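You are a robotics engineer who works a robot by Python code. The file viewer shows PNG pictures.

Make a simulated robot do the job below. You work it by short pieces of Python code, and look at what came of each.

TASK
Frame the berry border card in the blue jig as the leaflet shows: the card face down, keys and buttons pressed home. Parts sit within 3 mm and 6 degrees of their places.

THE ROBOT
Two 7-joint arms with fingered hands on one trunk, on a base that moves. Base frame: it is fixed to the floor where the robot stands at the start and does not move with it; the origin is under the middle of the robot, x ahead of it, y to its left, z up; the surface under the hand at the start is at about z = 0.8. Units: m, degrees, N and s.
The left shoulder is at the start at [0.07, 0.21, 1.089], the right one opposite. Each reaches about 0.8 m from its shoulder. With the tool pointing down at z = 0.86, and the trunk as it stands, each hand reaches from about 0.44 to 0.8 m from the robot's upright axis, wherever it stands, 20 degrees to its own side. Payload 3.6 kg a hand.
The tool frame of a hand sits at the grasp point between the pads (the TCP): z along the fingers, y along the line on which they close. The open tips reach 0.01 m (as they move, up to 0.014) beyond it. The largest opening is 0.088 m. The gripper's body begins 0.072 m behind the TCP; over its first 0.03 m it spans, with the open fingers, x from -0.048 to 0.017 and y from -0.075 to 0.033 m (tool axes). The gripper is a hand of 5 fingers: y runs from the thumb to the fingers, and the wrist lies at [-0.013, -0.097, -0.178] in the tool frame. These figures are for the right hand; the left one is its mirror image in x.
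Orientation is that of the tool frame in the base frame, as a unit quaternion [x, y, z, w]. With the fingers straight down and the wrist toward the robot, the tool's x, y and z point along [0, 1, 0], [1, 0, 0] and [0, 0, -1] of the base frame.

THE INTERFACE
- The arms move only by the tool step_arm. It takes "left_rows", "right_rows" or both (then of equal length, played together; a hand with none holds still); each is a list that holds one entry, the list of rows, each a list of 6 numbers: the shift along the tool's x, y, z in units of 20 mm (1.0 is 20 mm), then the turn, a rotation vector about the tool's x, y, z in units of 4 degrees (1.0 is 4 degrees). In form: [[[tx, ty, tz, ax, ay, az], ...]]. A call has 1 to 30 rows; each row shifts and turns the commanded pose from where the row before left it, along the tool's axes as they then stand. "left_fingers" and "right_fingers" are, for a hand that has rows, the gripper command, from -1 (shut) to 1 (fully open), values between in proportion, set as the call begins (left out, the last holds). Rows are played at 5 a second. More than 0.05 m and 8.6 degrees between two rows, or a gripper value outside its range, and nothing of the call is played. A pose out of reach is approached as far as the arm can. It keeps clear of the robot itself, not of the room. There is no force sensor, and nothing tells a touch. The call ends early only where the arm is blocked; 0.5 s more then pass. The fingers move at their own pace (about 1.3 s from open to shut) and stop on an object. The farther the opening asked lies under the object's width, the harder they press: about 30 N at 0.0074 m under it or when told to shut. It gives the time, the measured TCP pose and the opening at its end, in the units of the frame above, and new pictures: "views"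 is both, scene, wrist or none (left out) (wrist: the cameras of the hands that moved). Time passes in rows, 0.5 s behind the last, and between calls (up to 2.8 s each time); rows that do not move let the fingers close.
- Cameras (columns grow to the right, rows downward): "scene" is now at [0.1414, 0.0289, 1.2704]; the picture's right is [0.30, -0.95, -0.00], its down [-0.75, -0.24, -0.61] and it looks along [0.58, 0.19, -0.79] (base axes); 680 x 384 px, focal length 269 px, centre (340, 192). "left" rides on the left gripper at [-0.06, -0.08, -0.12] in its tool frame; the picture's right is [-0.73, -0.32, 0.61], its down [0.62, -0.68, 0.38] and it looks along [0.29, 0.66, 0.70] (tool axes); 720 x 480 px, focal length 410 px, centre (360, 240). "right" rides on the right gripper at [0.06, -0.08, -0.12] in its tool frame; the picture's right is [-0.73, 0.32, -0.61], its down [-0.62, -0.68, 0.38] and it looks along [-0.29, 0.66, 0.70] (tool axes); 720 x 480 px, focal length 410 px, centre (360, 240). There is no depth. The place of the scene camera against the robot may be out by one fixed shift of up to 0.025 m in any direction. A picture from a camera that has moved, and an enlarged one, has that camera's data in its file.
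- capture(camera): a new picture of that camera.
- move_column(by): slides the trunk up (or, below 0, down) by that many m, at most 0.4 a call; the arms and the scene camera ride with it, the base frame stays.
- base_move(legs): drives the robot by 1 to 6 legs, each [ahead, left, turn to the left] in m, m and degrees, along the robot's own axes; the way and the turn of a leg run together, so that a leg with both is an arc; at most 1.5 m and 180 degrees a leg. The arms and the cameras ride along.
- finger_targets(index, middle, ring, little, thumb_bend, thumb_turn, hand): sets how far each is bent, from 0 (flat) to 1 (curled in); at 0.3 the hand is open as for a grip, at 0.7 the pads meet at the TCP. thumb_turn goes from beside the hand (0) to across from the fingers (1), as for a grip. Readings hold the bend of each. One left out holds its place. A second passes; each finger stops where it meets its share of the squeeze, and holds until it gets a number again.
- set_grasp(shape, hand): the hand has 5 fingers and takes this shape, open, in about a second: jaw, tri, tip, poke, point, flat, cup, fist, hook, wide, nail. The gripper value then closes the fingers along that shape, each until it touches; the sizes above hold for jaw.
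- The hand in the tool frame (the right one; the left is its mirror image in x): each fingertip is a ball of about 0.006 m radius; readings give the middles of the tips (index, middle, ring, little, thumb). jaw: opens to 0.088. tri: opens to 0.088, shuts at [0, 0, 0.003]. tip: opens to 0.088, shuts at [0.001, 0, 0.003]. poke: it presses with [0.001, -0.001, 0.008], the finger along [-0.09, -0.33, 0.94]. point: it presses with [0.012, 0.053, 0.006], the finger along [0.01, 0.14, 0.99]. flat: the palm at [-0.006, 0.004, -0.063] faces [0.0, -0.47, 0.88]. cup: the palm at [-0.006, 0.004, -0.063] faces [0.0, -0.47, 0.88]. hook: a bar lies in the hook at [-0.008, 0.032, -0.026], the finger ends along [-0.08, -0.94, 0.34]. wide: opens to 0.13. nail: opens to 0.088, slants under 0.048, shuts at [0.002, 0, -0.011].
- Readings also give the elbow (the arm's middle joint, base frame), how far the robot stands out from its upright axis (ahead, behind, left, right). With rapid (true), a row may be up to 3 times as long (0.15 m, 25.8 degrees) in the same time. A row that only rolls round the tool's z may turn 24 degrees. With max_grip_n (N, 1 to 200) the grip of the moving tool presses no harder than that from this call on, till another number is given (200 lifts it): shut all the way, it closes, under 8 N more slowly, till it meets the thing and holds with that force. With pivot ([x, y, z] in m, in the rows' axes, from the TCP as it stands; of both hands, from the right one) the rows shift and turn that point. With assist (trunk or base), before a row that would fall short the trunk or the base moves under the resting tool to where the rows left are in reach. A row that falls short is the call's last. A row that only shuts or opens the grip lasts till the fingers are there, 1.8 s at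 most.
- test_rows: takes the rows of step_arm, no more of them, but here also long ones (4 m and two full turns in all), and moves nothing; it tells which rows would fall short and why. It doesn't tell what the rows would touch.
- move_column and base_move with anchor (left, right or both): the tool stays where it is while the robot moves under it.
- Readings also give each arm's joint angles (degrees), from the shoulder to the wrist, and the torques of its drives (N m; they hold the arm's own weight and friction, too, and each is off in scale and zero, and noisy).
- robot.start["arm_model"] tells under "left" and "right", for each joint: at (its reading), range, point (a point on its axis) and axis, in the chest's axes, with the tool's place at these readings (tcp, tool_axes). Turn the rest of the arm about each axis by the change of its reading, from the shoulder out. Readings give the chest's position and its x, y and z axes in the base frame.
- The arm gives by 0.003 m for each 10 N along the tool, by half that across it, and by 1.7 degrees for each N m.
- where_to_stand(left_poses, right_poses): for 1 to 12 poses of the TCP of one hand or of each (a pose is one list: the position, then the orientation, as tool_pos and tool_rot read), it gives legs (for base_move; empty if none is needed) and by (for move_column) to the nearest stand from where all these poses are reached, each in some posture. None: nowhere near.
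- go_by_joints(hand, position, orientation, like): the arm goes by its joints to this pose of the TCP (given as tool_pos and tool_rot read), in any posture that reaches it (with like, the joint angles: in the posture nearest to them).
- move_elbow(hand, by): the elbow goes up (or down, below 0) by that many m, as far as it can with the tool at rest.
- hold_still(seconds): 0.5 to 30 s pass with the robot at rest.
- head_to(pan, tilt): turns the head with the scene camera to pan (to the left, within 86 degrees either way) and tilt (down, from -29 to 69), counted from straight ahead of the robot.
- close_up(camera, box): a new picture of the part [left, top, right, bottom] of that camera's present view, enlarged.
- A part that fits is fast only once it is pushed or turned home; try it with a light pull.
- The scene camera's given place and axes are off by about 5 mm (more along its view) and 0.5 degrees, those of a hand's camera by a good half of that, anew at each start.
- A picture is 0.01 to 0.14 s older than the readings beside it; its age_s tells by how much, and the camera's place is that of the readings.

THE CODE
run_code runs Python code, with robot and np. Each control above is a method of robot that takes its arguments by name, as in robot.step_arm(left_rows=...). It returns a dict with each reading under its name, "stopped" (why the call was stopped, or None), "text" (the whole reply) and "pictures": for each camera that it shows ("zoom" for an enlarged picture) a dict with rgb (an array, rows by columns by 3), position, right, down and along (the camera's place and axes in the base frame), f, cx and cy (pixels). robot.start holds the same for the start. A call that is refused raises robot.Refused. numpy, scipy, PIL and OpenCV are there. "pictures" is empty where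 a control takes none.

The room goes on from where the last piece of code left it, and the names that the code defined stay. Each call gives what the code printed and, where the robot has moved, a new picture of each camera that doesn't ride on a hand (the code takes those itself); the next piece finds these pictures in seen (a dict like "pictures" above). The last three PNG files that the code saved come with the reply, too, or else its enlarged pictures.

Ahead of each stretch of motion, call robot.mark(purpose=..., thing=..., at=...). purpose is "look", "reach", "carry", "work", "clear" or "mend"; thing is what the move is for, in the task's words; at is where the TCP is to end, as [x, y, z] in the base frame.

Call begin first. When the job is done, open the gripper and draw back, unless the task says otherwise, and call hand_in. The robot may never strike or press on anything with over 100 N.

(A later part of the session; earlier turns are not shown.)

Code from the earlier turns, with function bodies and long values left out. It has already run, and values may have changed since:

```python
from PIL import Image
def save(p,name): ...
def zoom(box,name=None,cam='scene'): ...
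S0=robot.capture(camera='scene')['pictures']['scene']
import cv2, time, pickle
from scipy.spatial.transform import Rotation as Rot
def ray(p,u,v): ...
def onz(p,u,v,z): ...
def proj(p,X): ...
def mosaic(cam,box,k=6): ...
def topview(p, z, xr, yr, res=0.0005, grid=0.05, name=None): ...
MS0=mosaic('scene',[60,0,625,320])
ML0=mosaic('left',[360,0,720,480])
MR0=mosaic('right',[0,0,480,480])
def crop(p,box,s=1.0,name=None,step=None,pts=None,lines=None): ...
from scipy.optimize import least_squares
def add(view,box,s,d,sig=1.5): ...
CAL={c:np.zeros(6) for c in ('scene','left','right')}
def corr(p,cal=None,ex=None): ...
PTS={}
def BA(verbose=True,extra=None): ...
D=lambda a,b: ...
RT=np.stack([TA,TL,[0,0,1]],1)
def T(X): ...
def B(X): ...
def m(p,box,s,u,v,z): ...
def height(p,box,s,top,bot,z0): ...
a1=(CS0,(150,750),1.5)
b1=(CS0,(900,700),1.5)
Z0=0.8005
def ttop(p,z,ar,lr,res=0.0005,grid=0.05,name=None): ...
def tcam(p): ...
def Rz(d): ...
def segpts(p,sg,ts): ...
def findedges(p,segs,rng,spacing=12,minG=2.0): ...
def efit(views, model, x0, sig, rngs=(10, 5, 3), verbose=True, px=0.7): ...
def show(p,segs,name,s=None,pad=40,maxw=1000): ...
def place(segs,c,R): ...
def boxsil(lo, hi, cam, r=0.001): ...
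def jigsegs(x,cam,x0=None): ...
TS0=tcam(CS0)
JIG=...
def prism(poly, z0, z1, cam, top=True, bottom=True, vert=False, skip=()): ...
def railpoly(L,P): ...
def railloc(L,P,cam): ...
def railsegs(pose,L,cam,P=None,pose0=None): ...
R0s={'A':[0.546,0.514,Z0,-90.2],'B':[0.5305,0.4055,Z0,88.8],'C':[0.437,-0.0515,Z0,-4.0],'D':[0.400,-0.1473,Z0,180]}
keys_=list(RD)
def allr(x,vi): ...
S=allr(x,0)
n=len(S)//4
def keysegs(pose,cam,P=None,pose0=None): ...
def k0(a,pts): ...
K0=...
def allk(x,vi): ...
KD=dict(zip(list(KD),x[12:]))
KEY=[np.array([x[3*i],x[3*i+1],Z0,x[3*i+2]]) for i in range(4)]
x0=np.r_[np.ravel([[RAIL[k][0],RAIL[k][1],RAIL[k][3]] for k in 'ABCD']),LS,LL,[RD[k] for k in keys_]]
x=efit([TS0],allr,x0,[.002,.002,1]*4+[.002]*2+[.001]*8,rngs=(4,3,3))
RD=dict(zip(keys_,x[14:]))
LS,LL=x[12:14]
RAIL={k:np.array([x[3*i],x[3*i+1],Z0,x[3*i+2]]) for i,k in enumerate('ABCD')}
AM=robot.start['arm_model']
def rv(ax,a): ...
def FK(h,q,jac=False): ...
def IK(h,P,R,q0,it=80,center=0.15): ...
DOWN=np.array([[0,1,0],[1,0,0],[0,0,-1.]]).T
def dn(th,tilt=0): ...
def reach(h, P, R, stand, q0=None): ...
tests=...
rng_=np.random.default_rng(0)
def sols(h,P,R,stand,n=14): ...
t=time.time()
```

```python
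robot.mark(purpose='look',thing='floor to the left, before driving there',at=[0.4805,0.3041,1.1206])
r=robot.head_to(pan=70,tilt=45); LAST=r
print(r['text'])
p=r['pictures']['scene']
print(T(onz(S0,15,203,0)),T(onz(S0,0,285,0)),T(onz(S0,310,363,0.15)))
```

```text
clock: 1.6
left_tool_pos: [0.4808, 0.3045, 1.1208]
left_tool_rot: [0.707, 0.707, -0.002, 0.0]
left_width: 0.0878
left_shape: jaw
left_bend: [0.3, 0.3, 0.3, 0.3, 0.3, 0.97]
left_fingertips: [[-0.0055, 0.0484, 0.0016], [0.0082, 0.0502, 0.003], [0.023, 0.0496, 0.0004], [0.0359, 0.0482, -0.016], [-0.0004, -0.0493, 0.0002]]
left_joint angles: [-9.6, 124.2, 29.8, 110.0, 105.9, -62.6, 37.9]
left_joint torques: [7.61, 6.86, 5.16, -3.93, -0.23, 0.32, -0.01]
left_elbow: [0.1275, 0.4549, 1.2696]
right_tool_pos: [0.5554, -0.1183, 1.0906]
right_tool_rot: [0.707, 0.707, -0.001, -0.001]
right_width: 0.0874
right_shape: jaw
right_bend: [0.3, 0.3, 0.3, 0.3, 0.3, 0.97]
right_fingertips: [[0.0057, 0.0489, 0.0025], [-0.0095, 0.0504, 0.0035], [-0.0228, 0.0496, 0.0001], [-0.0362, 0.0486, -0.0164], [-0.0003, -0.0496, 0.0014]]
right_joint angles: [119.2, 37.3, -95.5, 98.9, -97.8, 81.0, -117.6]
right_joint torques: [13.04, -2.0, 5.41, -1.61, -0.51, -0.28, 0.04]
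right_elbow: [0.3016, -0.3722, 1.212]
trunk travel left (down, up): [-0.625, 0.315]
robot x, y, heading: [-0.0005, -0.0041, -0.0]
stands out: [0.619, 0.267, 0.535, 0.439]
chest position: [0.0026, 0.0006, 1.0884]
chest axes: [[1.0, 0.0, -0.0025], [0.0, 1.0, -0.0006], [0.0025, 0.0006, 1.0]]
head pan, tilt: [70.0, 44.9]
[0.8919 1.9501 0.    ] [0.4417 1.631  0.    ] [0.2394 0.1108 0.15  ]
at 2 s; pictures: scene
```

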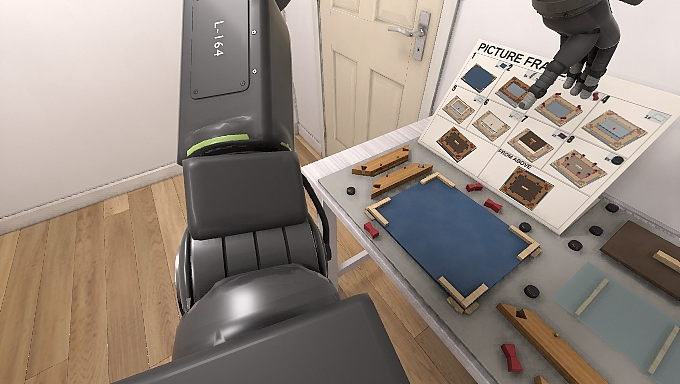

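```python
MS1=mosaic('scene',[340,30,680,384],k=5); MS1['rd']={k:v for k,v in LAST.items() if k not in('pictures','text')}
for v_ in (MS0,ML0,MR0): v_['rd']={k:v for k,v in robot.start.items() if k not in('pictures','text','arm_model')}
# leaflet corners: it stands square to the table
c1_=corr(MS1)
def onplane(p,u,v,P0,n):
    o,d=ray(p,u,v); return o+d*((P0-o)@n)/(d@n)
tp=tcam(corr(dict(p,cam='scene')))
bl=onz(tp,418,141,0.805); br=onz(tp,557,235,0.805); print('leaflet foot',bl,br)
print('top',onplane(tp,477,38,bl,np.array([0,1.,0])),onplane(tp,676,117,br,np.array([0,1.,0])))
goal=B([0.0,0.20,0]); print(goal)
robot.mark(purpose='reach',thing='frame rails: stand square to the jig',at=B([0.48,0.505,1.12]).tolist())
# an arc leg: way and turn run together
th=np.radians(13.0); Vm=np.array([[np.sin(th),-(1-np.cos(th))],[1-np.cos(th),np.sin(th)]])/th
leg=np.linalg.solve(Vm,goal[:2]-[-0.0005,-0.0041]); print(leg)
r=robot.base_move(legs=[[float(leg[0]),float(leg[1]),13.0]]); print(r['stopped'])
r=robot.head_to(pan=0,tilt=52); LAST=r; print(r['text'])
```

```text
leaflet foot [0.7099 0.5281 0.805 ] [0.7013 0.1017 0.805 ]
top [0.8512 0.5281 1.0731] [0.8479 0.1017 1.0412]
[-0.045   0.1949  0.    ]
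[-0.0217  0.2032]
None
clock: 5.8
left_tool_pos: [0.3524, 0.6076, 1.1208]
left_tool_rot: [0.621, 0.784, -0.001, -0.001]
left_width: 0.0878
left_shape: jaw
left_bend: [0.3, 0.3, 0.3, 0.3, 0.3, 0.97]
left_fingertips: [[-0.0055, 0.0484, 0.0016], [0.0082, 0.0502, 0.003], [0.023, 0.0496, 0.0004], [0.0359, 0.0482, -0.016], [-0.0004, -0.0493, 0.0002]]
left_joint angles: [-9.5, 124.2, 29.7, 110.2, 105.8, -62.6, 38.0]
left_joint torques: [7.35, 7.07, 5.18, -4.06, -0.23, 0.35, -0.01]
left_elbow: [-0.0293, 0.6708, 1.2663]
right_tool_pos: [0.5232, 0.2118, 1.0908]
right_tool_rot: [0.621, 0.784, -0.001, 0.0]
right_width: 0.0874
right_shape: jaw
right_bend: [0.3, 0.3, 0.3, 0.3, 0.3, 0.97]
right_fingertips: [[0.0057, 0.0489, 0.0025], [-0.0095, 0.0504, 0.0035], [-0.0228, 0.0496, 0.0001], [-0.0362, 0.0486, -0.0164], [-0.0003, -0.0496, 0.0014]]
right_joint angles: [119.2, 37.3, -95.5, 98.9, -97.8, 81.0, -117.6]
right_joint torques: [12.88, -1.71, 5.5, -1.62, -0.53, -0.25, 0.02]
right_elbow: [0.3339, -0.0933, 1.2138]
trunk travel left (down, up): [-0.625, 0.315]
robot x, y, heading: [-0.0482, 0.2062, 13.4]
stands out: [0.619, 0.267, 0.535, 0.439]
chest position: [-0.0422, 0.2012, 1.0887]
chest axes: [[0.9734, 0.2292, -0.0025], [-0.2292, 0.9734, -0.0006], [0.0023, 0.0011, 1.0]]
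head pan, tilt: [0.0, 52.1]
at 6 s; pictures: scene, 099_zoom.png, 100_zoom.png, 101_zoom.png
```

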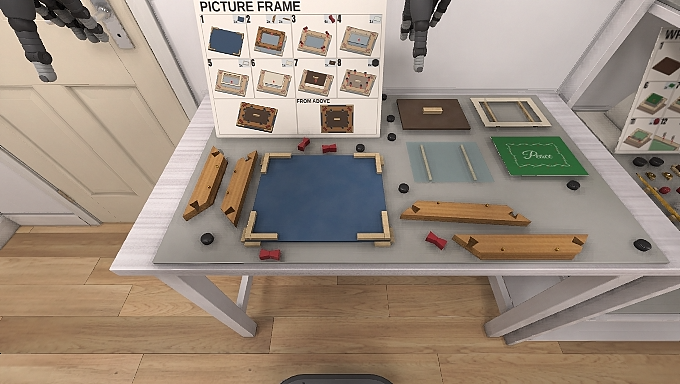

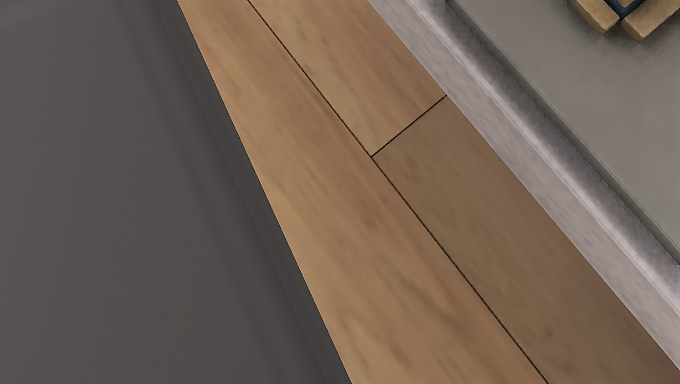

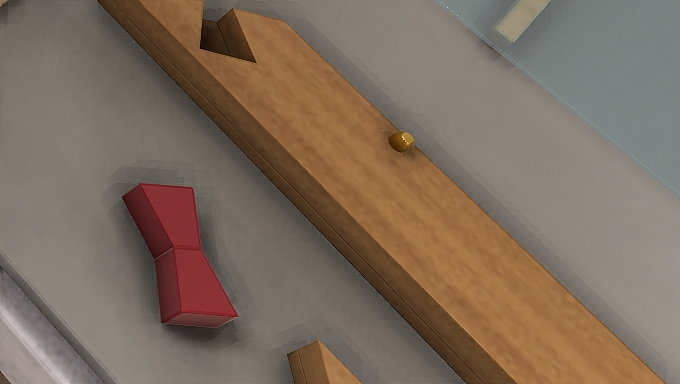

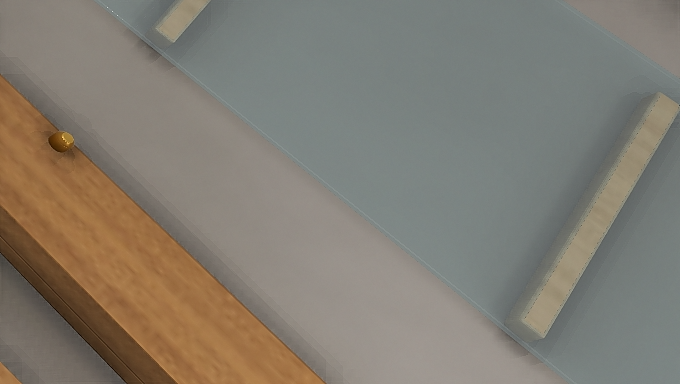

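```python
open('fitlib.py','w').write('''
import numpy as np, cv2
from scipy.spatial.transform import Rotation as Rot
def ex3(v):
    a=np.linalg.norm(v); K=np.array([[0,-v[2],v[1]],[v[2],0,-v[0]],[-v[1],v[0],0]])
    return np.eye(3)+K+0.5*K@K if a<1e-6 else np.eye(3)+np.sin(a)/a*K+(1-np.cos(a))/a**2*K@K
def rz(d):
    c,s=np.cos(np.radians(d)),np.sin(np.radians(d)); return np.array([[c,-s,0],[s,c,0],[0,0,1.]])
''')
from fitlib import ex3, rz
Rz=rz
P={}; PR={}; OBJ={}; V={}
def par(n,v,sd,mean=None):
    P[n]=np.array(v,float); PR[n]=(np.array(v if mean is None else mean,float),np.array(sd,float)*np.ones(len(v)))
def camof(v,P):
    p=V[v]; c=P['cal_'+p['cam']]; e=P['ex_'+v]; g=P['g%d'%p['stand']]
    R=p['R0']; pos=p['p0']+R@c[:3]+e[:3]
    if p['cam']=='scene': pos=pos+p['Rch']@P['shift']
    R=ex3(e[3:])@R@ex3(c[3:]); Rg=ex3(g[3:]); o=p['org']
    return o+Rg@(pos-o)+g[:3],Rg@R
def camdeps(v): return ['cal_'+V[v]['cam'],'ex_'+v,'g%d'%V[v]['stand']]+(['shift'] if V[v]['cam']=='scene' else [])
def pic(v):
    pos,R=camof(v,P); p=V[v]
    return dict(rgb=p['rgb'],f=p['f'],cx=p['cx'],cy=p['cy'],position=pos,right=R[:,0],down=R[:,1],along=R[:,2])
def addview(v,p,stand,objs,rd=None):
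    rd=rd or p.get('rd') or {k:x for k,x in LAST.items() if k not in('pictures','text')}
    R=np.stack([T(p[k]) for k in('right','down','along')],1); U,_,Vt=np.linalg.svd(R)
    V[v]=dict(rgb=np.asarray(p['rgb']),f=p['f'],cx=p['cx'],cy=p['cy'],cam=p['cam'],R0=U@Vt,p0=T(p['position']),stand=stand,objs=list(objs),rd=rd,Rch=RT.T@np.array(rd['chest axes']).T,org=np.array([0.5,0.24,0.8]),E={})
    par('ex_'+v,np.zeros(6),[0.0003]*3+[0.0015]*3)
def pts3(segs,idx,t,campos):
    n=len(segs); A=np.zeros((n,3));Bv=np.zeros((n,3));r=np.zeros(n);N=np.ones((n,3)); bad=np.zeros(n,bool)
    for i in set(idx.tolist()):
        s=segs[i]
        if s is None: bad[i]=True; Bv[i]=1; continue
        A[i]=s[0];Bv[i]=s[1]
        if len(s)>2: r[i]=s[2];N[i]=s[3]
    d=Bv[idx]-A[idx]; X=A[idx]+t[:,None]*d
    if r.any():
        nn=np.cross(d,X-campos); nn/=np.linalg.norm(nn,axis=1)[:,None]; nn*=np.sign((nn*N[idx]).sum(1))[:,None]; X=X+r[idx][:,None]*nn
    X[bad[idx]]=np.nan
    return X
def res2(p,cam,X,q,n):
    Y=(X-cam[0])@cam[1]; return (p['cx']+p['f']*Y[:,0]/Y[:,2]-q[:,0])*n[:,0]+(p['cy']+p['f']*Y[:,1]/Y[:,2]-q[:,1])*n[:,1]
def detect(v,rng,objs=None):
    pc=pic(v)
    for o in (objs or V[v]['objs']):
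        S=OBJ[o][1](P,pc['position'])
        S=[s if (s is not None and min((np.array(s[0])-pc['position'])@pc['along'],(np.array(s[1])-pc['position'])@pc['along'])>0.03) else None for s in S]
        ed=findedges(pc,S,rng,spacing=10,minG=OBJ[o][2] if len(OBJ[o])>2 else 2.0)
        if ed: V[v]['E'][o]=(np.array([e[0] for e in ed]),np.array([e[1] for e in ed]),np.array([e[2] for e in ed]),np.array([e[3] for e in ed]))
        else: V[v]['E'].pop(o,None)
SD={}; EXTRA=[]
def solve(views,free,it=4,c=1.2,px=1.0,verbose=False):
    free=[f for f in dict.fromkeys(free)]; off={}; n=0
    for f in free: off[f]=n; n+=len(P[f])
    sd=np.concatenate([PR[f][1] for f in free]); mu=np.concatenate([PR[f][0] for f in free])
    for k in range(it):
        x=np.concatenate([P[f] for f in free]); H=np.eye(n); b=(x-mu)/sd; st={}
        def pert(f,j):
            Q=dict(P); Q[f]=P[f].copy(); h=min(PR[f][1][j]*0.01,1e-5 if PR[f][1][j]<0.2 else 1e-3); Q[f][j]+=h; return Q,h/PR[f][1][j]
        for v in views:
            p=V[v]; cam=camof(v,P); dc=[]
            for f in camdeps(v):
                if f in off:
                    for j in range(len(P[f])): Q,h=pert(f,j); dc.append((off[f]+j,camof(v,Q),h))
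            for o,(idx,t,q,nn) in p['E'].items():
                X=pts3(OBJ[o][1](P,cam[0]),idx,t,cam[0]); r=res2(p,cam,X,q,nn); cols=[];J=[]
                for ci,c2,h in dc: cols.append(ci); J.append((res2(p,c2,X,q,nn)-r)/h)
                for f in OBJ[o][0]:
                    if f in off:
                        for j in range(len(P[f])):
                            Q,h=pert(f,j); cols.append(off[f]+j); J.append((res2(p,cam,pts3(OBJ[o][1](Q,cam[0]),idx,t,cam[0]),q,nn)-r)/h)
                r=np.nan_to_num(r,nan=99); st[(v,o)]=r
                if not cols: continue
                J=np.nan_to_num(np.array(J).T); w=1/(1+(r/c)**2)/px**2
                cnt=np.bincount(idx)[idx]; w=w/np.maximum(1,cnt/4)**0.5
                np.add.at(H,np.ix_(cols,cols),J.T@(J*w[:,None])); np.add.at(b,cols,J.T@(w*r))
        for deps,fn in EXTRA:
            if not any(f in off for f in deps): continue
            r=np.ravel(fn(P)); cols=[];J=[]
            for f in deps:
                if f in off:
                    for j in range(len(P[f])): Q,h=pert(f,j); cols.append(off[f]+j); J.append((np.ravel(fn(Q))-r)/h)
            J=np.array(J).T; np.add.at(H,np.ix_(cols,cols),J.T@J); np.add.at(b,cols,J.T@r)
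        dx=-np.linalg.solve(H,b)*sd
        for f in free: P[f]=P[f]+dx[off[f]:off[f]+len(P[f])]
    s=np.sqrt(np.diag(np.linalg.inv(H)))*sd
    for f in free: SD[f]=s[off[f]:off[f]+len(P[f])]
    if verbose:
        for v in views: print(v,' '.join('%s:%d/%d(%.1f)'%(o,(abs(r)<1.5).sum(),len(r),np.median(abs(r))) for (vv,o),r in st.items() if vv==v))
def fit(views,free,rngs=(20,10,5,3),verbose=True,keep=()):
    for i,g in enumerate(rngs):
        for v in views: detect(v,g)
        solve(list(views)+list(keep),free,it=3,c=max(1.2,g/3),verbose=verbose and i==len(rngs)-1)
def showv(v,name,objs=None,**k):
    pc=pic(v); S=sum([OBJ[o][1](P,pc['position']) for o in (objs or V[v]['objs'])],[])
    S=[s for s in S if s is not None and min((np.array(s[0])-pc['position'])@pc['along'],(np.array(s[1])-pc['position'])@pc['along'])>0.03]
    return show(pc,S,name,**k)
RK=list(RD); KK=list(KD)
par('z0',[0.8005],[0.01]); par('rd',[RD[k] for k in RK],0.001); par('rl',[LS,LL],0.003); par('kd',[KD[k] for k in KK],0.001)
def mkrail(k): return (['r'+k,'z0','rd','rl'],lambda P,cam:railsegs(np.array([P['r'+k][0],P['r'+k][1],P['z0'][0],P['r'+k][2]]),P['rl'][int(k in 'CD')],cam,dict(zip(RK,P['rd']))))
def mkkey(k): return (['k%d'%k,'z0','kd'],lambda P,cam:keysegs(np.array([P['k%d'%k][0],P['k%d'%k][1],P['z0'][0],P['k%d'%k][2]]),cam,dict(zip(KK,P['kd']))))
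for k in 'ABCD': par('r'+k,RAIL[k][[0,1,3]],[.02,.02,3]); OBJ['r'+k]=mkrail(k)
for i in range(4): par('k%d'%(i+1),KEY[i][[0,1,3]],[.02,.02,5]); OBJ['k%d'%(i+1)]=mkkey(i+1)
par('jig',JIG[:3],[.02,.02,2]); par('jd',[JIG[3],JIG[4],JIG[5]-Z0,JIG[6]-Z0,JIG[7],JIG[8],0.001],[.003,.003,.003,.003,.001,.002,.0003])
def jigobj(P,cam):
    j=P['jd']; z=P['z0'][0]; return jigsegs(np.r_[P['jig'],j[0],j[1],z+j[2],z+j[3],j[4:]],cam)
OBJ['jig']=(['jig','jd','z0'],jigobj)
def rect(ha,hl): return [(ha,hl),(-ha,hl),(-ha,-hl),(ha,-hl)]
def RR(q): return rz(q[3])@(ex3(np.radians([q[4],q[5],0])) if len(q)>4 else np.eye(3))
def sheetsegs(pose,cam,ha,hl,th,win=None):
    R=RR(pose); c=R.T@(cam-pose[:3]); S=prism(rect(ha,hl),0,th,c)
    if th<0.003:
        for i in range(4):
            if S[2*i+1] is not None and S[2*i] is not None: S[2*i+(0 if c[2]>0 else 1)]=None
    if win is not None:
        for a,b in zip(rect(*win),np.roll(rect(*win),-1,0)):
            mid=(np.array(a)+b)/2; far=mid@(c[:2]-mid)<0; z=0 if far==(c[2]>0) else th
            S.append((np.r_[a,z],np.r_[b,z]))
    return place(S,pose[:3],R)
par('sd',[0.0672,0.0897,0.006,0.0498,0.0724],[.002,.002,.001,.002,.002]); TH={'p':0.002,'m':0.0016,'c':0.0012,'b':0.0066}
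def mksheet(k): return (['s'+k,'sd','z0','th'+k],lambda P,cam:sheetsegs(np.array([P['s'+k][0],P['s'+k][1],P['z0'][0]+P['sd'][2],P['s'+k][2]]),cam,P['sd'][0],P['sd'][1],P['th'+k][0],P['sd'][3:5] if k=='m' else None),1.0 if k=='p' else 2.0)
for k in 'pmcb':
    c=T(np.mean([PTS[k+s] for s in('FL','FR','NL','NR')],0)); par('s'+k,[c[0],c[1],0],[.02,.02,2]); par('th'+k,[TH[k]],[0.0004]); OBJ['s'+k]=mksheet(k)
for c in('left','right'): par('cal_'+c,CAL[c],[.002,.002,.003]+[.004]*3,np.zeros(6))
par('cal_scene',np.r_[0,0,0,CAL['scene'][3:]],[.004,.004,.006]+[.009]*3,np.zeros(6))
par('shift',np.stack([S0['right'],S0['down'],S0['along']],1)@CAL['scene'][:3],0.014,np.zeros(3))
par('g0',np.zeros(6),[.005,.005,.0003,.001,.001,.008]); par('g1',np.zeros(6),1e-6)
ALL=['rA','rB','rC','rD','k1','k2','k3','k4','jig','sp','sm','sc','sb']
addview('S0',MS0,0,ALL); addview('L0',ML0,0,['k1','k2','jig','sp','sm','sb']); addview('R0',MR0,0,['sp','sm','sc','sb']); addview('S1',MS1,0,['rA','rB','rC','k1','k2','k3','k4','jig','sp','sb'])
MS2=mosaic('scene',[170,84,622,276],k=6); addview('S2',MS2,1,ALL)
showv('S1','a.png',maxw=900); showv('S2','b.png',maxw=1400)
```

```text
at 6 s; pictures: a.png, b.png
```

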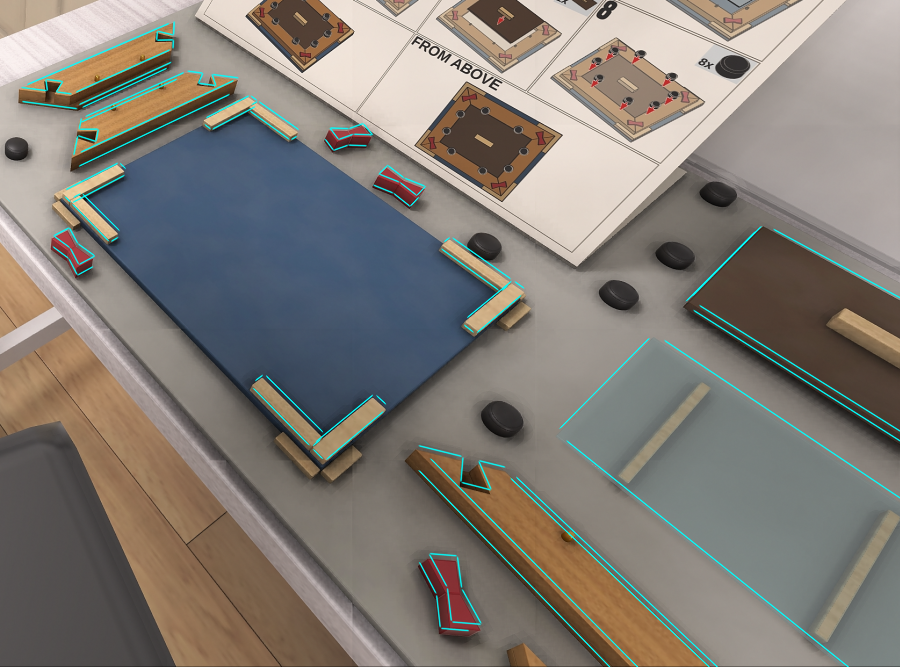

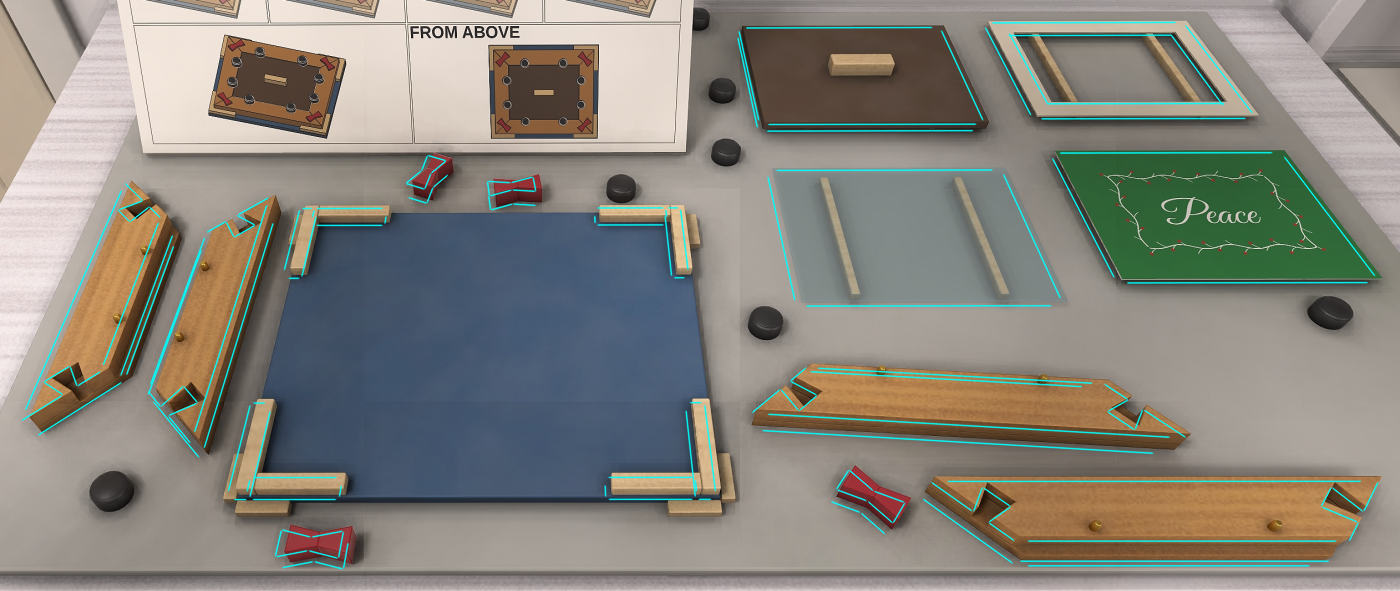

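```python
def lock(v,rngs=(24,14,8,4),loose=(0.005,0.01),extra=()):
    old=PR['ex_'+v]; PR['ex_'+v]=(old[0],np.array([loose[0]]*3+[loose[1]]*3))
    fit([v],['ex_'+v]+list(extra),rngs); PR['ex_'+v]=old
    print('  ex',(P['ex_'+v][:3]*1000).round(2),np.degrees(P['ex_'+v][3:]).round(2))
t=time.time()
for v in V: lock(v,rngs=(6,4) if v in('S0','L0','R0') else (24,14,8,4))
def rep(names):
    for f in names:
        if f[:3] in('cal','ex_') or f[0]=='g': print(f,(P[f][:3]*1000).round(2),np.degrees(P[f][3:]).round(3),'sd',(SD[f][:3]*1000).round(2),np.degrees(SD[f][3:]).round(3))
        else: print(f,P[f].round(5),'sd',SD[f].round(4))
FREE=[f for f in P if f!='g1']
solve(list(V),FREE,it=3); fit(list(V),FREE,rngs=(4,3)); rep(FREE); print(time.time()-t)
Image.fromarray(np.zeros((4,4,3),np.uint8)).save('a.png')
```

```text
S0 rA:179/181(0.1) rB:140/140(0.2) rC:171/190(0.2) rD:236/236(0.2) k1:22/22(0.3) k2:24/24(0.1) k3:37/38(0.2) k4:37/37(0.1) jig:214/226(0.1) sp:106/119(0.5) sm:169/187(0.4) sc:122/122(0.3) sb:130/130(0.5)
  ex [ 0.05 -0.03  0.03] [0.   0.01 0.  ]
L0 k1:64/67(0.5) k2:60/67(0.6) jig:30/103(3.5) sp:54/85(1.3) sm:48/51(0.5) sb:168/220(1.0)
  ex [ 0.31 -0.19  0.27] [-0.02  0.09  0.04]
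R0 sp:53/71(0.4) sm:227/291(0.4) sc:149/153(0.4) sb:157/174(0.7)
  ex [ 0.41  0.48 -0.02] [-0.07  0.05  0.03]
S1 rA:113/113(0.2) rB:103/105(0.2) rC:94/100(0.3) k1:19/19(0.3) k2:21/23(0.1) k3:27/27(0.2) k4:42/46(0.2) jig:192/198(0.2) sp:79/89(0.3) sb:110/111(0.2)
  ex [2.95 1.05 0.28] [ 0.02 -0.   -0.02]
S2 rA:169/169(0.3) rB:155/175(0.2) rC:168/181(0.3) rD:222/224(0.3) k1:20/21(0.5) k2:22/23(0.2) k3:34/41(0.5) k4:32/32(0.4) jig:166/215(0.3) sp:111/118(0.6) sm:140/175(0.6) sc:117/117(0.2) sb:150/150(0.3)
  ex [-2.96  3.77  0.26] [0.01 0.02 0.02]
S0 rA:178/179(0.1) rB:145/145(0.1) rC:170/180(0.2) rD:216/216(0.4) k1:22/22(0.3) k2:25/25(0.1) k3:34/34(0.4) k4:34/34(0.1) jig:217/226(0.2) sp:108/114(0.2) sm:175/188(0.1) sc:118/118(0.3) sb:136/136(0.2)
L0 k1:63/64(0.2) k2:67/67(0.2) jig:158/164(0.2) sp:75/76(0.4) sm:51/51(0.3) sb:210/221(0.5)
R0 sp:58/63(0.6) sm:297/298(0.1) sc:155/155(0.1) sb:169/174(0.4)
S1 rA:114/114(0.1) rB:112/115(0.1) rC:90/98(0.2) k1:20/21(0.2) k2:22/23(0.1) k3:27/27(0.1) k4:48/48(0.1) jig:193/194(0.1) sp:84/85(0.2) sb:106/106(0.2)
S2 rA:168/168(0.1) rB:179/180(0.1) rC:169/178(0.2) rD:219/219(0.5) k1:23/24(0.2) k2:21/21(0.2) k3:42/42(0.2) k4:32/32(0.2) jig:218/221(0.1) sp:114/119(0.3) sm:154/182(0.2) sc:125/125(0.2) sb:153/153(0.2)
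z0 [0.8011] sd [0.0027]
rd [0.0365 0.0428 0.0181 0.0062 0.0316 0.0045 0.0086 0.0177] sd [0.0002 0.0002 0.0001 0.0001 0.0002 0.0001 0.0001 0.0001]
rl [0.2088 0.2539] sd [0.001  0.0012]
kd [0.0173 0.0081 0.004  0.0141] sd [0.0001 0.0001 0.     0.0001]
rA [  0.5462   0.5074 -90.0128] sd [0.002  0.0019 0.1791]
rB [ 0.5307  0.3994 88.7534] sd [0.0019 0.0017 0.178 ]
rC [ 0.4391 -0.0556 -3.8696] sd [0.002  0.0022 0.1752]
rD [  0.4021  -0.151  180.0744] sd [0.0021 0.0025 0.1749]
k1 [  0.6669   0.2857 -23.4661] sd [0.0021 0.0018 0.2499]
k2 [ 0.6512  0.2208 98.2551] sd [0.002  0.0018 0.2375]
k3 [ 0.3654  0.3222 88.7385] sd [0.0018 0.0016 0.2887]
k4 [ 0.3947  0.0098 52.626 ] sd [0.0019 0.002  0.2657]
jig [0.5112 0.2364 0.0653] sd [0.0018 0.0016 0.1737]
jd [0.1051 0.1275 0.0077 0.0155 0.0107 0.0513 0.0009] sd [0.0005 0.0006 0.0002 0.0002 0.0001 0.0002 0.0002]
sd [0.0669 0.0893 0.0073 0.0497 0.0721] sd [0.0003 0.0004 0.0002 0.0002 0.0003]
sp [ 0.6076 -0.0633  0.0619] sd [0.0022 0.0023 0.1751]
thp [0.0016] sd [0.0001]
sm [ 0.8048 -0.2872  0.077 ] sd [0.003  0.0032 0.1766]
thm [0.0015] sd [0.0001]
sc [ 0.6283 -0.2869  0.0872] sd [0.0026 0.0031 0.1763]
thc [0.0011] sd [0.0001]
sb [ 0.7904 -0.063   0.0521] sd [0.0026 0.0025 0.1752]
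thb [0.0064] sd [0.0001]
cal_left [-0.21  0.19  4.76] [-0.021  0.327 -0.073] sd [1.54 1.52 1.95] [0.118 0.107 0.125]
cal_right [ 0.44  0.43 -4.16] [ 0.026 -0.063 -0.159] sd [1.52 1.47 1.96] [0.12  0.103 0.124]
cal_scene [ 3.36  0.65 -0.16] [ 0.368 -0.042  0.231] sd [0.79 3.01 3.44] [0.057 0.11  0.126]
shift [ 0.0039 -0.0112 -0.0001] sd [0.0024 0.0019 0.0048]
g0 [ 1.6  -3.35 -0.01] [-0.001  0.024  0.043] sd [1.06 1.63 0.26] [0.044 0.041 0.1  ]
ex_S0 [-0.01 -0.04  0.01] [ 0.014 -0.016  0.004] sd [0.3  0.3  0.23] [0.055 0.056 0.06 ]
ex_L0 [ 0.03  0.01 -0.03] [-0.03   0.035 -0.009] sd [0.3 0.3 0.3] [0.081 0.081 0.083]
ex_R0 [-0.03  0.01  0.03] [-0.005  0.011  0.021] sd [0.3 0.3 0.3] [0.081 0.081 0.083]
ex_S1 [ 0.01  0.01 -0.01] [ 0.023  0.022 -0.016] sd [0.3  0.3  0.24] [0.058 0.055 0.06 ]
ex_S2 [-0.01  0.02  0.01] [-0.037  0.015  0.011] sd [0.3  0.3  0.26] [0.057 0.055 0.083]
6.868859767913818
at 6 s; pictures: none, as the robot has not moved
```

```python
from scipy.spatial.transform import Slerp
CMD={}
def meas(h,r=None):
    r=r or LAST; return T(r[h+'_tool_pos']),RT.T@Rot.from_quat(r[h+'_tool_rot']).as_matrix()
def yawof(R): return np.degrees(np.arctan2(R[1,1],R[0,1]))
def pose7(p,R): return [float(v) for v in B(p)],[float(v) for v in Rot.from_matrix(RT@R).as_quat()]
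def status(h):
    p,R=meas(h); c=CMD.get(h,(p,R))
    print(h,'t',LAST['clock'],'pos',p.round(4),'yaw %.2f'%yawof(R),'err mm',((p-c[0])*1000).round(1),'deg',np.degrees(Rot.from_matrix(R@c[1].T).as_rotvec()).round(2),'w',LAST[h+'_width'],'q',LAST[h+'_joint angles'],'stopped',LAST.get('stopped'))
def path(start,wps,v=0.04,w=8.0,acc=0.012,vend=0.004,rad=0.03):
    # wps: (p,R[,v]) ; rounded corners, eased ends
    Ps=[np.array(start[0],float)]+[np.array(q[0],float) for q in wps]; Rs=[start[1]]
    for q in wps: Rs.append(Rs[-1] if q[1] is None else q[1])
    vs=[q[2] if len(q)>2 else v for q in wps]; n=len(wps); sl=Slerp(np.arange(n+1),Rot.from_matrix(np.array(Rs)))
    L=np.array([np.linalg.norm(Ps[i+1]-Ps[i]) for i in range(n)])
    u=np.linspace(0,n,200*n+1); X=np.stack([np.interp(u,np.arange(n+1),[p[k] for p in Ps]) for k in range(3)],1)
    for i in range(1,n):
        if L[i-1]<1e-5 or L[i]<1e-5: continue
        f0=min(0.45,rad/L[i-1]); f1=min(0.45,rad/L[i]); a=Ps[i]+(Ps[i-1]-Ps[i])*f0; b=Ps[i]+(Ps[i+1]-Ps[i])*f1
        mk=(u>i-f0)&(u<i+f1); s=np.where(u[mk]<i,0.5*(u[mk]-i+f0)/f0,0.5+0.5*(u[mk]-i)/f1)[:,None]; X[mk]=(1-s)**2*a+2*s*(1-s)*Ps[i]+s**2*b
    Ru=sl(u); da=np.degrees((Ru[:-1].inv()*Ru[1:]).magnitude()); dl=np.linalg.norm(np.diff(X,axis=0),axis=1)
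    ds=np.maximum(dl,da*v/w)+1e-9; vm=np.array(vs)[np.minimum(u[:-1].astype(int),n-1)]*np.minimum(ds/np.maximum(dl,1e-9),1e3); vm=np.minimum(vm,v)
    vv=vm.copy(); vv[0]=min(vv[0],max(vend,0.004)); vv[-1]=min(vv[-1],vend)
    for i in range(1,len(vv)): vv[i]=min(vv[i],np.sqrt(vv[i-1]**2+2*acc*ds[i]))
    for i in range(len(vv)-2,-1,-1): vv[i]=min(vv[i],np.sqrt(vv[i+1]**2+2*acc*ds[i]))
    tt=np.r_[0,np.cumsum(ds/vv)]; N=max(1,int(np.ceil(tt[-1]))); uu=np.interp(np.linspace(0,tt[-1],N+1)[1:],tt,u)
    return [(np.array([np.interp(x,u,X[:,k]) for k in range(3)]),sl(min(x,n)).as_matrix()) for x in uu]
def torows(start,poses):
    rows=[];p,R=start
    for p2,R2 in poses:
        rows.append([float(x) for x in np.r_[R.T@(p2-p)/0.02,np.degrees(Rot.from_matrix(R.T@R2).as_rotvec())/4]]); p,R=p2,R2
    return rows
def gv(w): return float(np.clip(2*w/0.088-1,-1,1))
def play(pl,grip=None,**kw):
    global LAST
    n=max(len(x) for x in pl.values())
    for h in pl: pl[h]=list(pl[h])+[pl[h][-1]]*(n-len(pl[h]))
    for i in range(0,n,30):
        a={}
        for h in pl:
            a[h+'_rows']=[torows(CMD[h],pl[h][i:i+30])]
            if grip and h in grip and i==0 and grip[h] is not None: a[h+'_fingers']=grip[h]
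        LAST=robot.step_arm(**a,**kw)
        for h in pl: CMD[h]=pl[h][i:i+30][-1]
        if LAST['stopped']:
            for h in pl: status(h)
            print(LAST['text']); raise RuntimeError('stopped: %s'%LAST['stopped'])
    for h in pl: status(h)
def go(h,wps,grip=None,v=0.04,w=8.0,acc=0.012,vend=0.004,rad=0.03,hold=0,**kw):
    ps=path(CMD[h],wps,v,w,acc,vend,rad); play({h:ps+[ps[-1]]*hold},{h:grip},**kw)
def grip(h,g,n=1,**kw): play({h:[CMD[h]]*n},{h:g},**kw)
def test(h,wps,start=None):
    st=start or CMD[h]; rows=torows(CMD[h],[(np.array(q[0],float),q[1]) for q in wps])
    print(robot.test_rows(**{h+'_rows':[rows]})['text'])
def mark(purpose,thing,p): robot.mark(purpose=purpose,thing=thing,at=[float(x) for x in B(p).round(4)])
def chest(): return T(LAST['chest position']),RT.T@np.array(LAST['chest axes']).T
def ikh(h,p,R,q0=None,**k):
    c,Rc=chest(); q,e,mg,el=IK(h,Rc.T@(np.array(p)-c),Rc.T@R,LAST[h+'_joint angles'] if q0 is None else q0,**k); return q,e,mg,c+Rc@el
for h in('left','right'): CMD[h]=meas(h); status(h)
def railgrip(q): return np.array([q[0],q[1],0])+rz(q[2])@[P['rd'][0]/2,0,0]
gA=railgrip(P['rA']); print(gA)
hov=gA+[0,0,0.875]
q,e,mg,el=ikh('left',hov,dn(-90),[75,50,-83,68,120,-73,-81]); print(q,e,mg,el); qh=q
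print(ikh('left',gA+[0,0,0.818],dn(-90),q))
c,Rc=chest(); q0=np.array(LAST['left_joint angles'])
for s in np.linspace(0,1,9):
    p_,R_=FK('left',q0+(q-q0)*s); print((c+Rc@p_).round(3),(Rc@R_)[:,2].round(2))
test('left',[(hov,dn(-90)),(gA+[0,0,0.818],dn(-90))])
```

```text
left t 5.8 pos [0.48   0.5128 1.1208] yaw 0.24 err mm [0. 0. 0.] deg [0. 0. 0.] w 0.0878 q [-9.5, 124.2, 29.7, 110.2, 105.8, -62.6, 38.0] stopped None
right t 5.8 pos [0.5574 0.0887 1.0908] yaw 0.24 err mm [0. 0. 0.] deg [0. 0. 0.] w 0.0874 q [119.2, 37.3, -95.5, 98.9, -97.8, 81.0, -117.6] stopped None
[0.5462 0.4891 0.    ]
[ 85.4643  53.8784 -89.4849  71.8641 124.5813 -76.311  -77.9345] 1.7541658812931206e-16 4.688962921486777 [0.2733 0.647  1.073 ]
(array([ 76.1209,  52.214 , -84.692 ,  69.144 , 121.0659, -73.3223, -81.5884]), np.float64(1.389805442967576e-16), np.float64(7.6777397863976375), array([0.275 , 0.641 , 1.0409]))
[0.478 0.511 1.122] [ 0.  0. -1.]
[0.462 0.595 1.106] [-0.02 -0.04 -1.  ]
[0.447 0.648 1.066] [-0.05 -0.11 -0.99]
[0.443 0.667 1.013] [-0.09 -0.18 -0.98]
[0.453 0.655 0.959] [-0.12 -0.22 -0.97]
[0.473 0.62  0.915] [-0.14 -0.23 -0.96]
[0.498 0.572 0.886] [-0.13 -0.18 -0.97]
[0.522 0.525 0.873] [-0.09 -0.11 -0.99]
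[0.546 0.489 0.875] [ 0.  0. -1.]
left hand would fall short: row 2 (row 2: joint 1, 5 at its end (1 is at the shoulder); short by 0.039 m and 0.0 degrees; another posture of the arm reaches the last pose; with assist the robot looks for a place from which the rows are in reach)
left fingertips at the last pose, as now bent (base frame): [[0.429, 0.549, 0.817], [0.442, 0.551, 0.816], [0.456, 0.554, 0.819], [0.468, 0.559, 0.835], [0.411, 0.647, 0.818]]
at 6 s; pictures: scene
```

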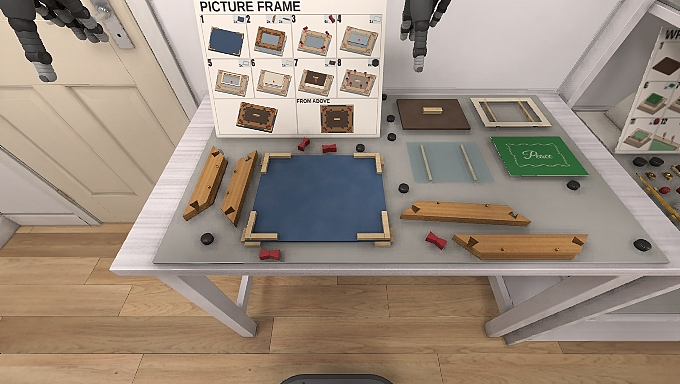

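```python
def gbj(h,p,R,like):
    global LAST
    a,b=pose7(p,R); LAST=robot.go_by_joints(hand=h,position=a,orientation=b,like=[float(x) for x in like]); CMD[h]=(np.array(p,float),R); status(h)
def blank(): Image.fromarray(np.zeros((4,4,3),np.uint8)).save('z.png')
def handpic(h,k=3):
    return mosaic(h,[0,0,720,480],k=k)
mark('reach','left short rail',gA+[0,0,0.818])
gbj('left',gA+[0,0,0.885],dn(-90),qh)
addview('L1',handpic('left'),1,['rA','rB','jig','k1','k2'])
showv('L1','a.png',maxw=1200)
```

```text
left t 9.4 pos [0.5453 0.4898 0.8848] yaw -90.03 err mm [-0.9  0.7 -0.2] deg [-0.2   0.25 -0.03] w 0.0878 q [82.6, 54.4, -83.0, 73.1, 121.4, -78.9, -75.5] stopped None
at 9 s; pictures: scene, a.png
```

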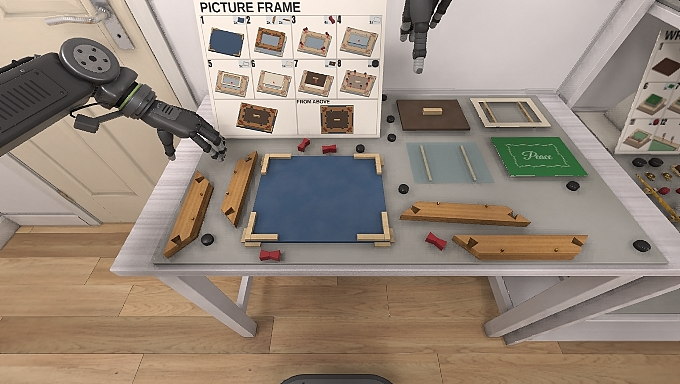

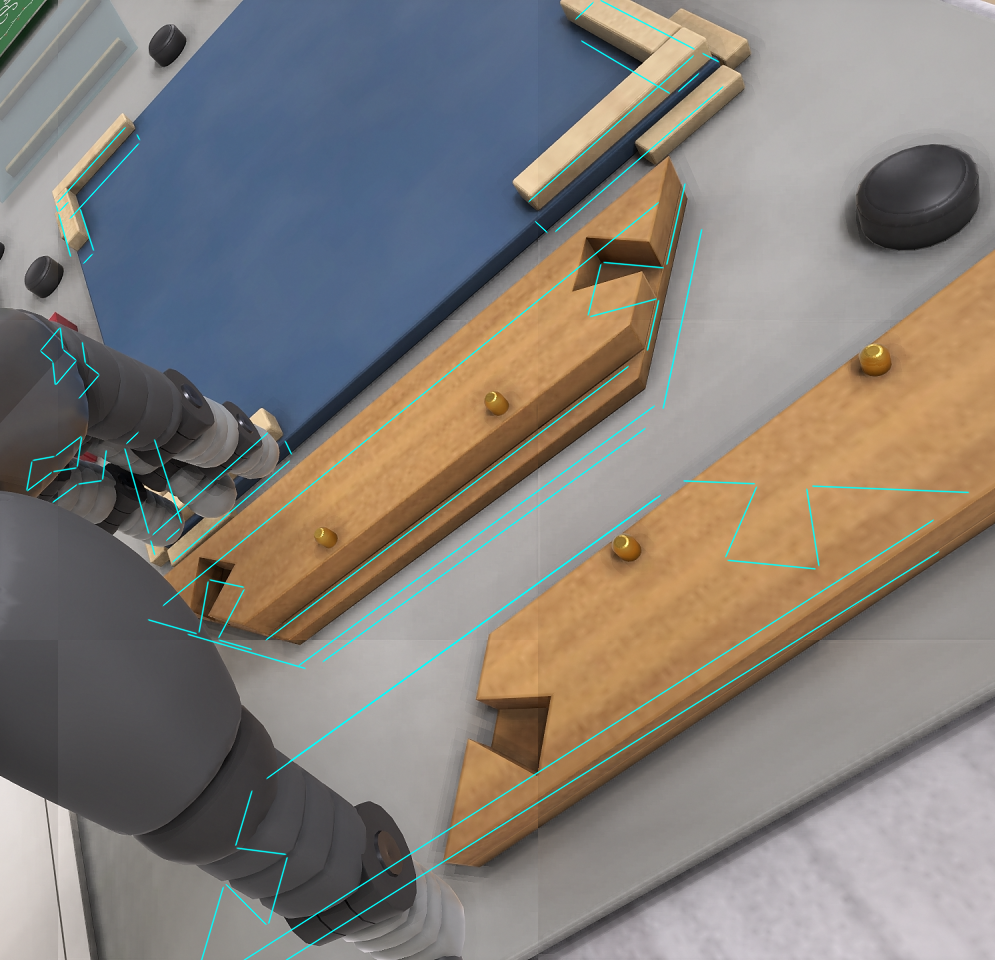

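```python
print(LAST['text'])
MS3=mosaic('scene',[120,84,572,276],k=6); addview('S3',MS3,1,[o for o in ALL if o!='rA'])
lock('S3',rngs=(10,5,3))
showv('S3','a.png',objs=ALL,maxw=1400,pad=150)
crop(V['S3'],[0,0,800,700],1.3,'b.png')
```

```text
clock: 9.4
left_tool_pos: [0.4211, 0.5999, 0.8848]
left_tool_rot: [0.994, 0.113, -0.002, 0.002]
left_width: 0.0878
left_shape: jaw
left_bend: [0.3, 0.3, 0.3, 0.3, 0.3, 0.97]
left_fingertips: [[-0.0055, 0.0484, 0.0016], [0.0082, 0.0502, 0.003], [0.023, 0.0496, 0.0004], [0.0359, 0.0482, -0.016], [-0.0004, -0.0493, 0.0002]]
left_joint angles: [82.6, 54.4, -83.0, 73.1, 121.4, -78.9, -75.5]
left_joint torques: [13.62, 1.35, 5.92, 0.19, 0.45, -0.02, 0.02]
left_elbow: [0.1185, 0.693, 1.0694]
right_tool_pos: [0.5232, 0.2119, 1.0909]
right_tool_rot: [0.621, 0.784, -0.001, 0.0]
right_width: 0.0874
right_shape: jaw
right_bend: [0.3, 0.3, 0.3, 0.3, 0.3, 0.97]
right_fingertips: [[0.0057, 0.0489, 0.0025], [-0.0095, 0.0504, 0.0035], [-0.0228, 0.0496, 0.0001], [-0.0362, 0.0486, -0.0164], [-0.0003, -0.0496, 0.0014]]
right_joint angles: [119.4, 37.5, -95.8, 99.3, -97.8, 80.7, -117.3]
right_joint torques: [12.83, -1.83, 5.45, -1.76, -0.48, -0.28, 0.03]
right_elbow: [0.3313, -0.0939, 1.2186]
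trunk travel left (down, up): [-0.625, 0.315]
robot x, y, heading: [-0.0482, 0.2062, 13.4]
stands out: [0.619, 0.267, 0.508, 0.44]
chest position: [-0.0423, 0.2023, 1.091]
chest axes: [[0.9734, 0.2292, -0.0031], [-0.2292, 0.9734, -0.0006], [0.0029, 0.0013, 1.0]]
head pan, tilt: [0.0, 52.1]
S3 rB:177/179(0.1) rC:165/185(0.3) rD:185/185(0.5) k1:23/23(0.2) k2:23/24(0.2) k3:37/37(0.2) k4:35/35(0.2) jig:215/219(0.1) sp:116/120(0.2) sm:173/187(0.1) sc:100/101(0.1) sb:152/152(0.2)
  ex [0.06 0.05 0.06] [-0.04  0.02  0.01]
at 9 s; pictures: a.png, b.png
```

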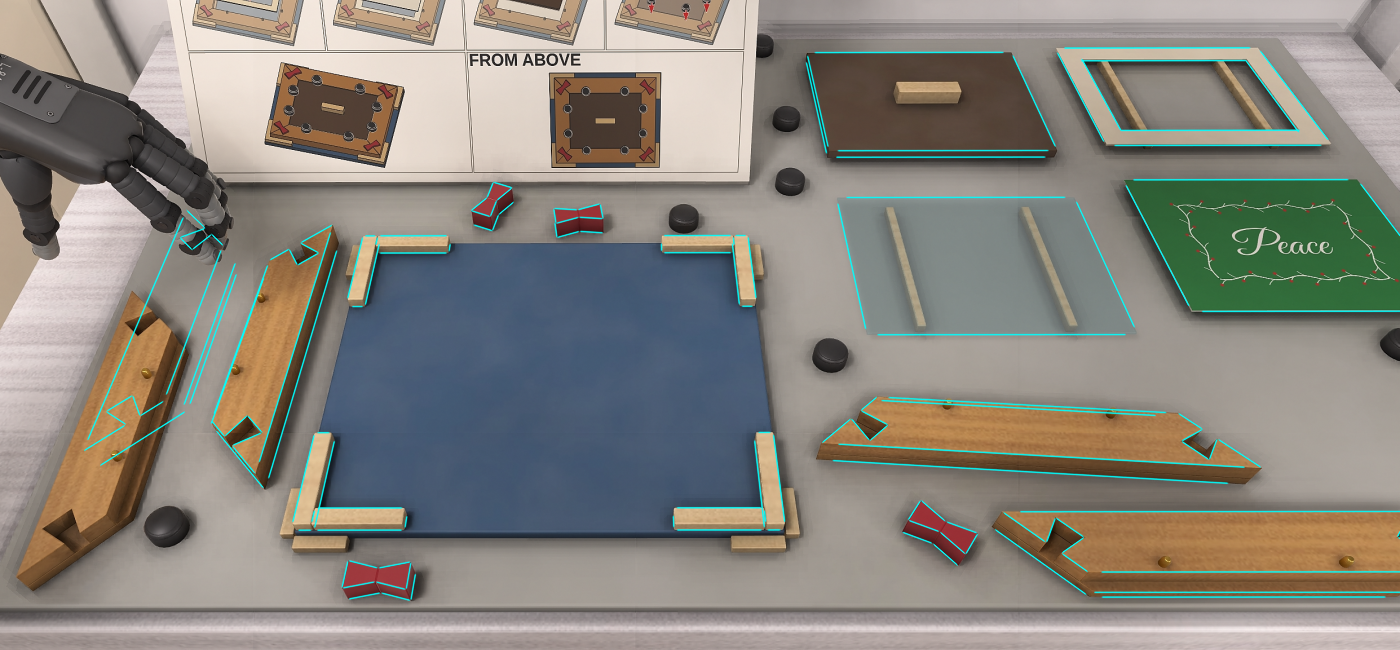

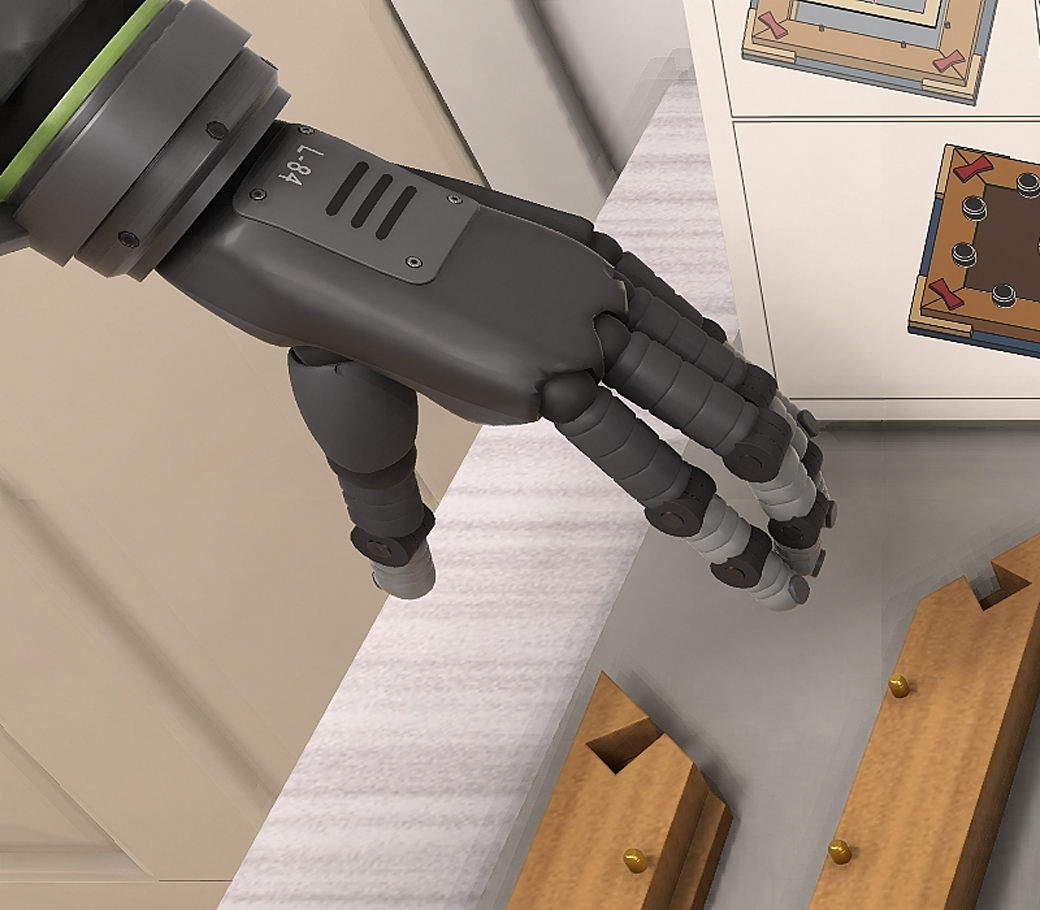

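```python
pc=pic('S3')
a_=onz(pc,604/1.3,672/1.3,0.819); print(a_)
par('rA2',[a_[0]-0.1045,a_[1],-90],[.02,.02,4])
def railobj(n,long): return ([n,'z0','rd','rl'],lambda P,cam:railsegs(np.array([P[n][0],P[n][1],P['z0'][0],P[n][2]]),P['rl'][long],cam,dict(zip(RK,P['rd']))))
OBJ['rA2']=railobj('rA2',0); V['S3']['objs'].append('rA2')
fit(['S3'],['rA2'],rngs=(20,10,5,3)); print(P['rA2'])
V['L1']['objs']=['rA2','rB','jig','sp']
def pnp(v,pairs,loose=(0.01,0.02)):
    sg=np.array([loose[0]]*3+[loose[1]]*3)
    def f(y):
        P['ex_'+v]=y*sg; return np.r_[((proj(pic(v),np.array([a for a,b in pairs]))-np.array([b for a,b in pairs]))/3).ravel(),y]
    s=least_squares(f,np.zeros(6)); f(s.x); print(s.fun[:-6].round(1)*3)
def railpt(n,long,i,top=True):
    q=railpoly(P['rl'][long],dict(zip(RK,P['rd'])))[i]; return np.array([P[n][0],P[n][1],P['z0'][0]])+rz(P[n][2])@[q[0],q[1],P['rd'][2]*top]
crop(V['L1'],[0,0,2160,1440],0.5,'a.png',pts=proj(pic('L1'),np.array([railpt(n,0,i) for n in('rA2','rB') for i in range(12)])))
print([proj(pic('L1'),railpt(n,0,i))[0].round()/2 for n in('rA2','rB') for i in (0,5,6,11)])
```

```text
[0.57   0.5202 0.819 ]
S3 rB:176/178(0.1) rC:166/186(0.3) rD:188/188(0.5) k1:21/21(0.1) k2:23/24(0.2) k3:37/37(0.2) k4:36/36(0.3) jig:219/223(0.1) sp:115/119(0.2) sm:169/183(0.1) sc:101/102(0.1) sb:151/151(0.2) rA2:190/190(0.1)
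[  0.4664   0.5177 -88.161 ]
[array([661.5, 675. ]), array([695.5, 500. ]), array([1110.5,  192.5]), array([1459.,  150.]), array([831., 135.]), array([802. , 264.5]), array([506. , 487.5]), array([426. , 464.5])]
at 9 s; pictures: a.png
```

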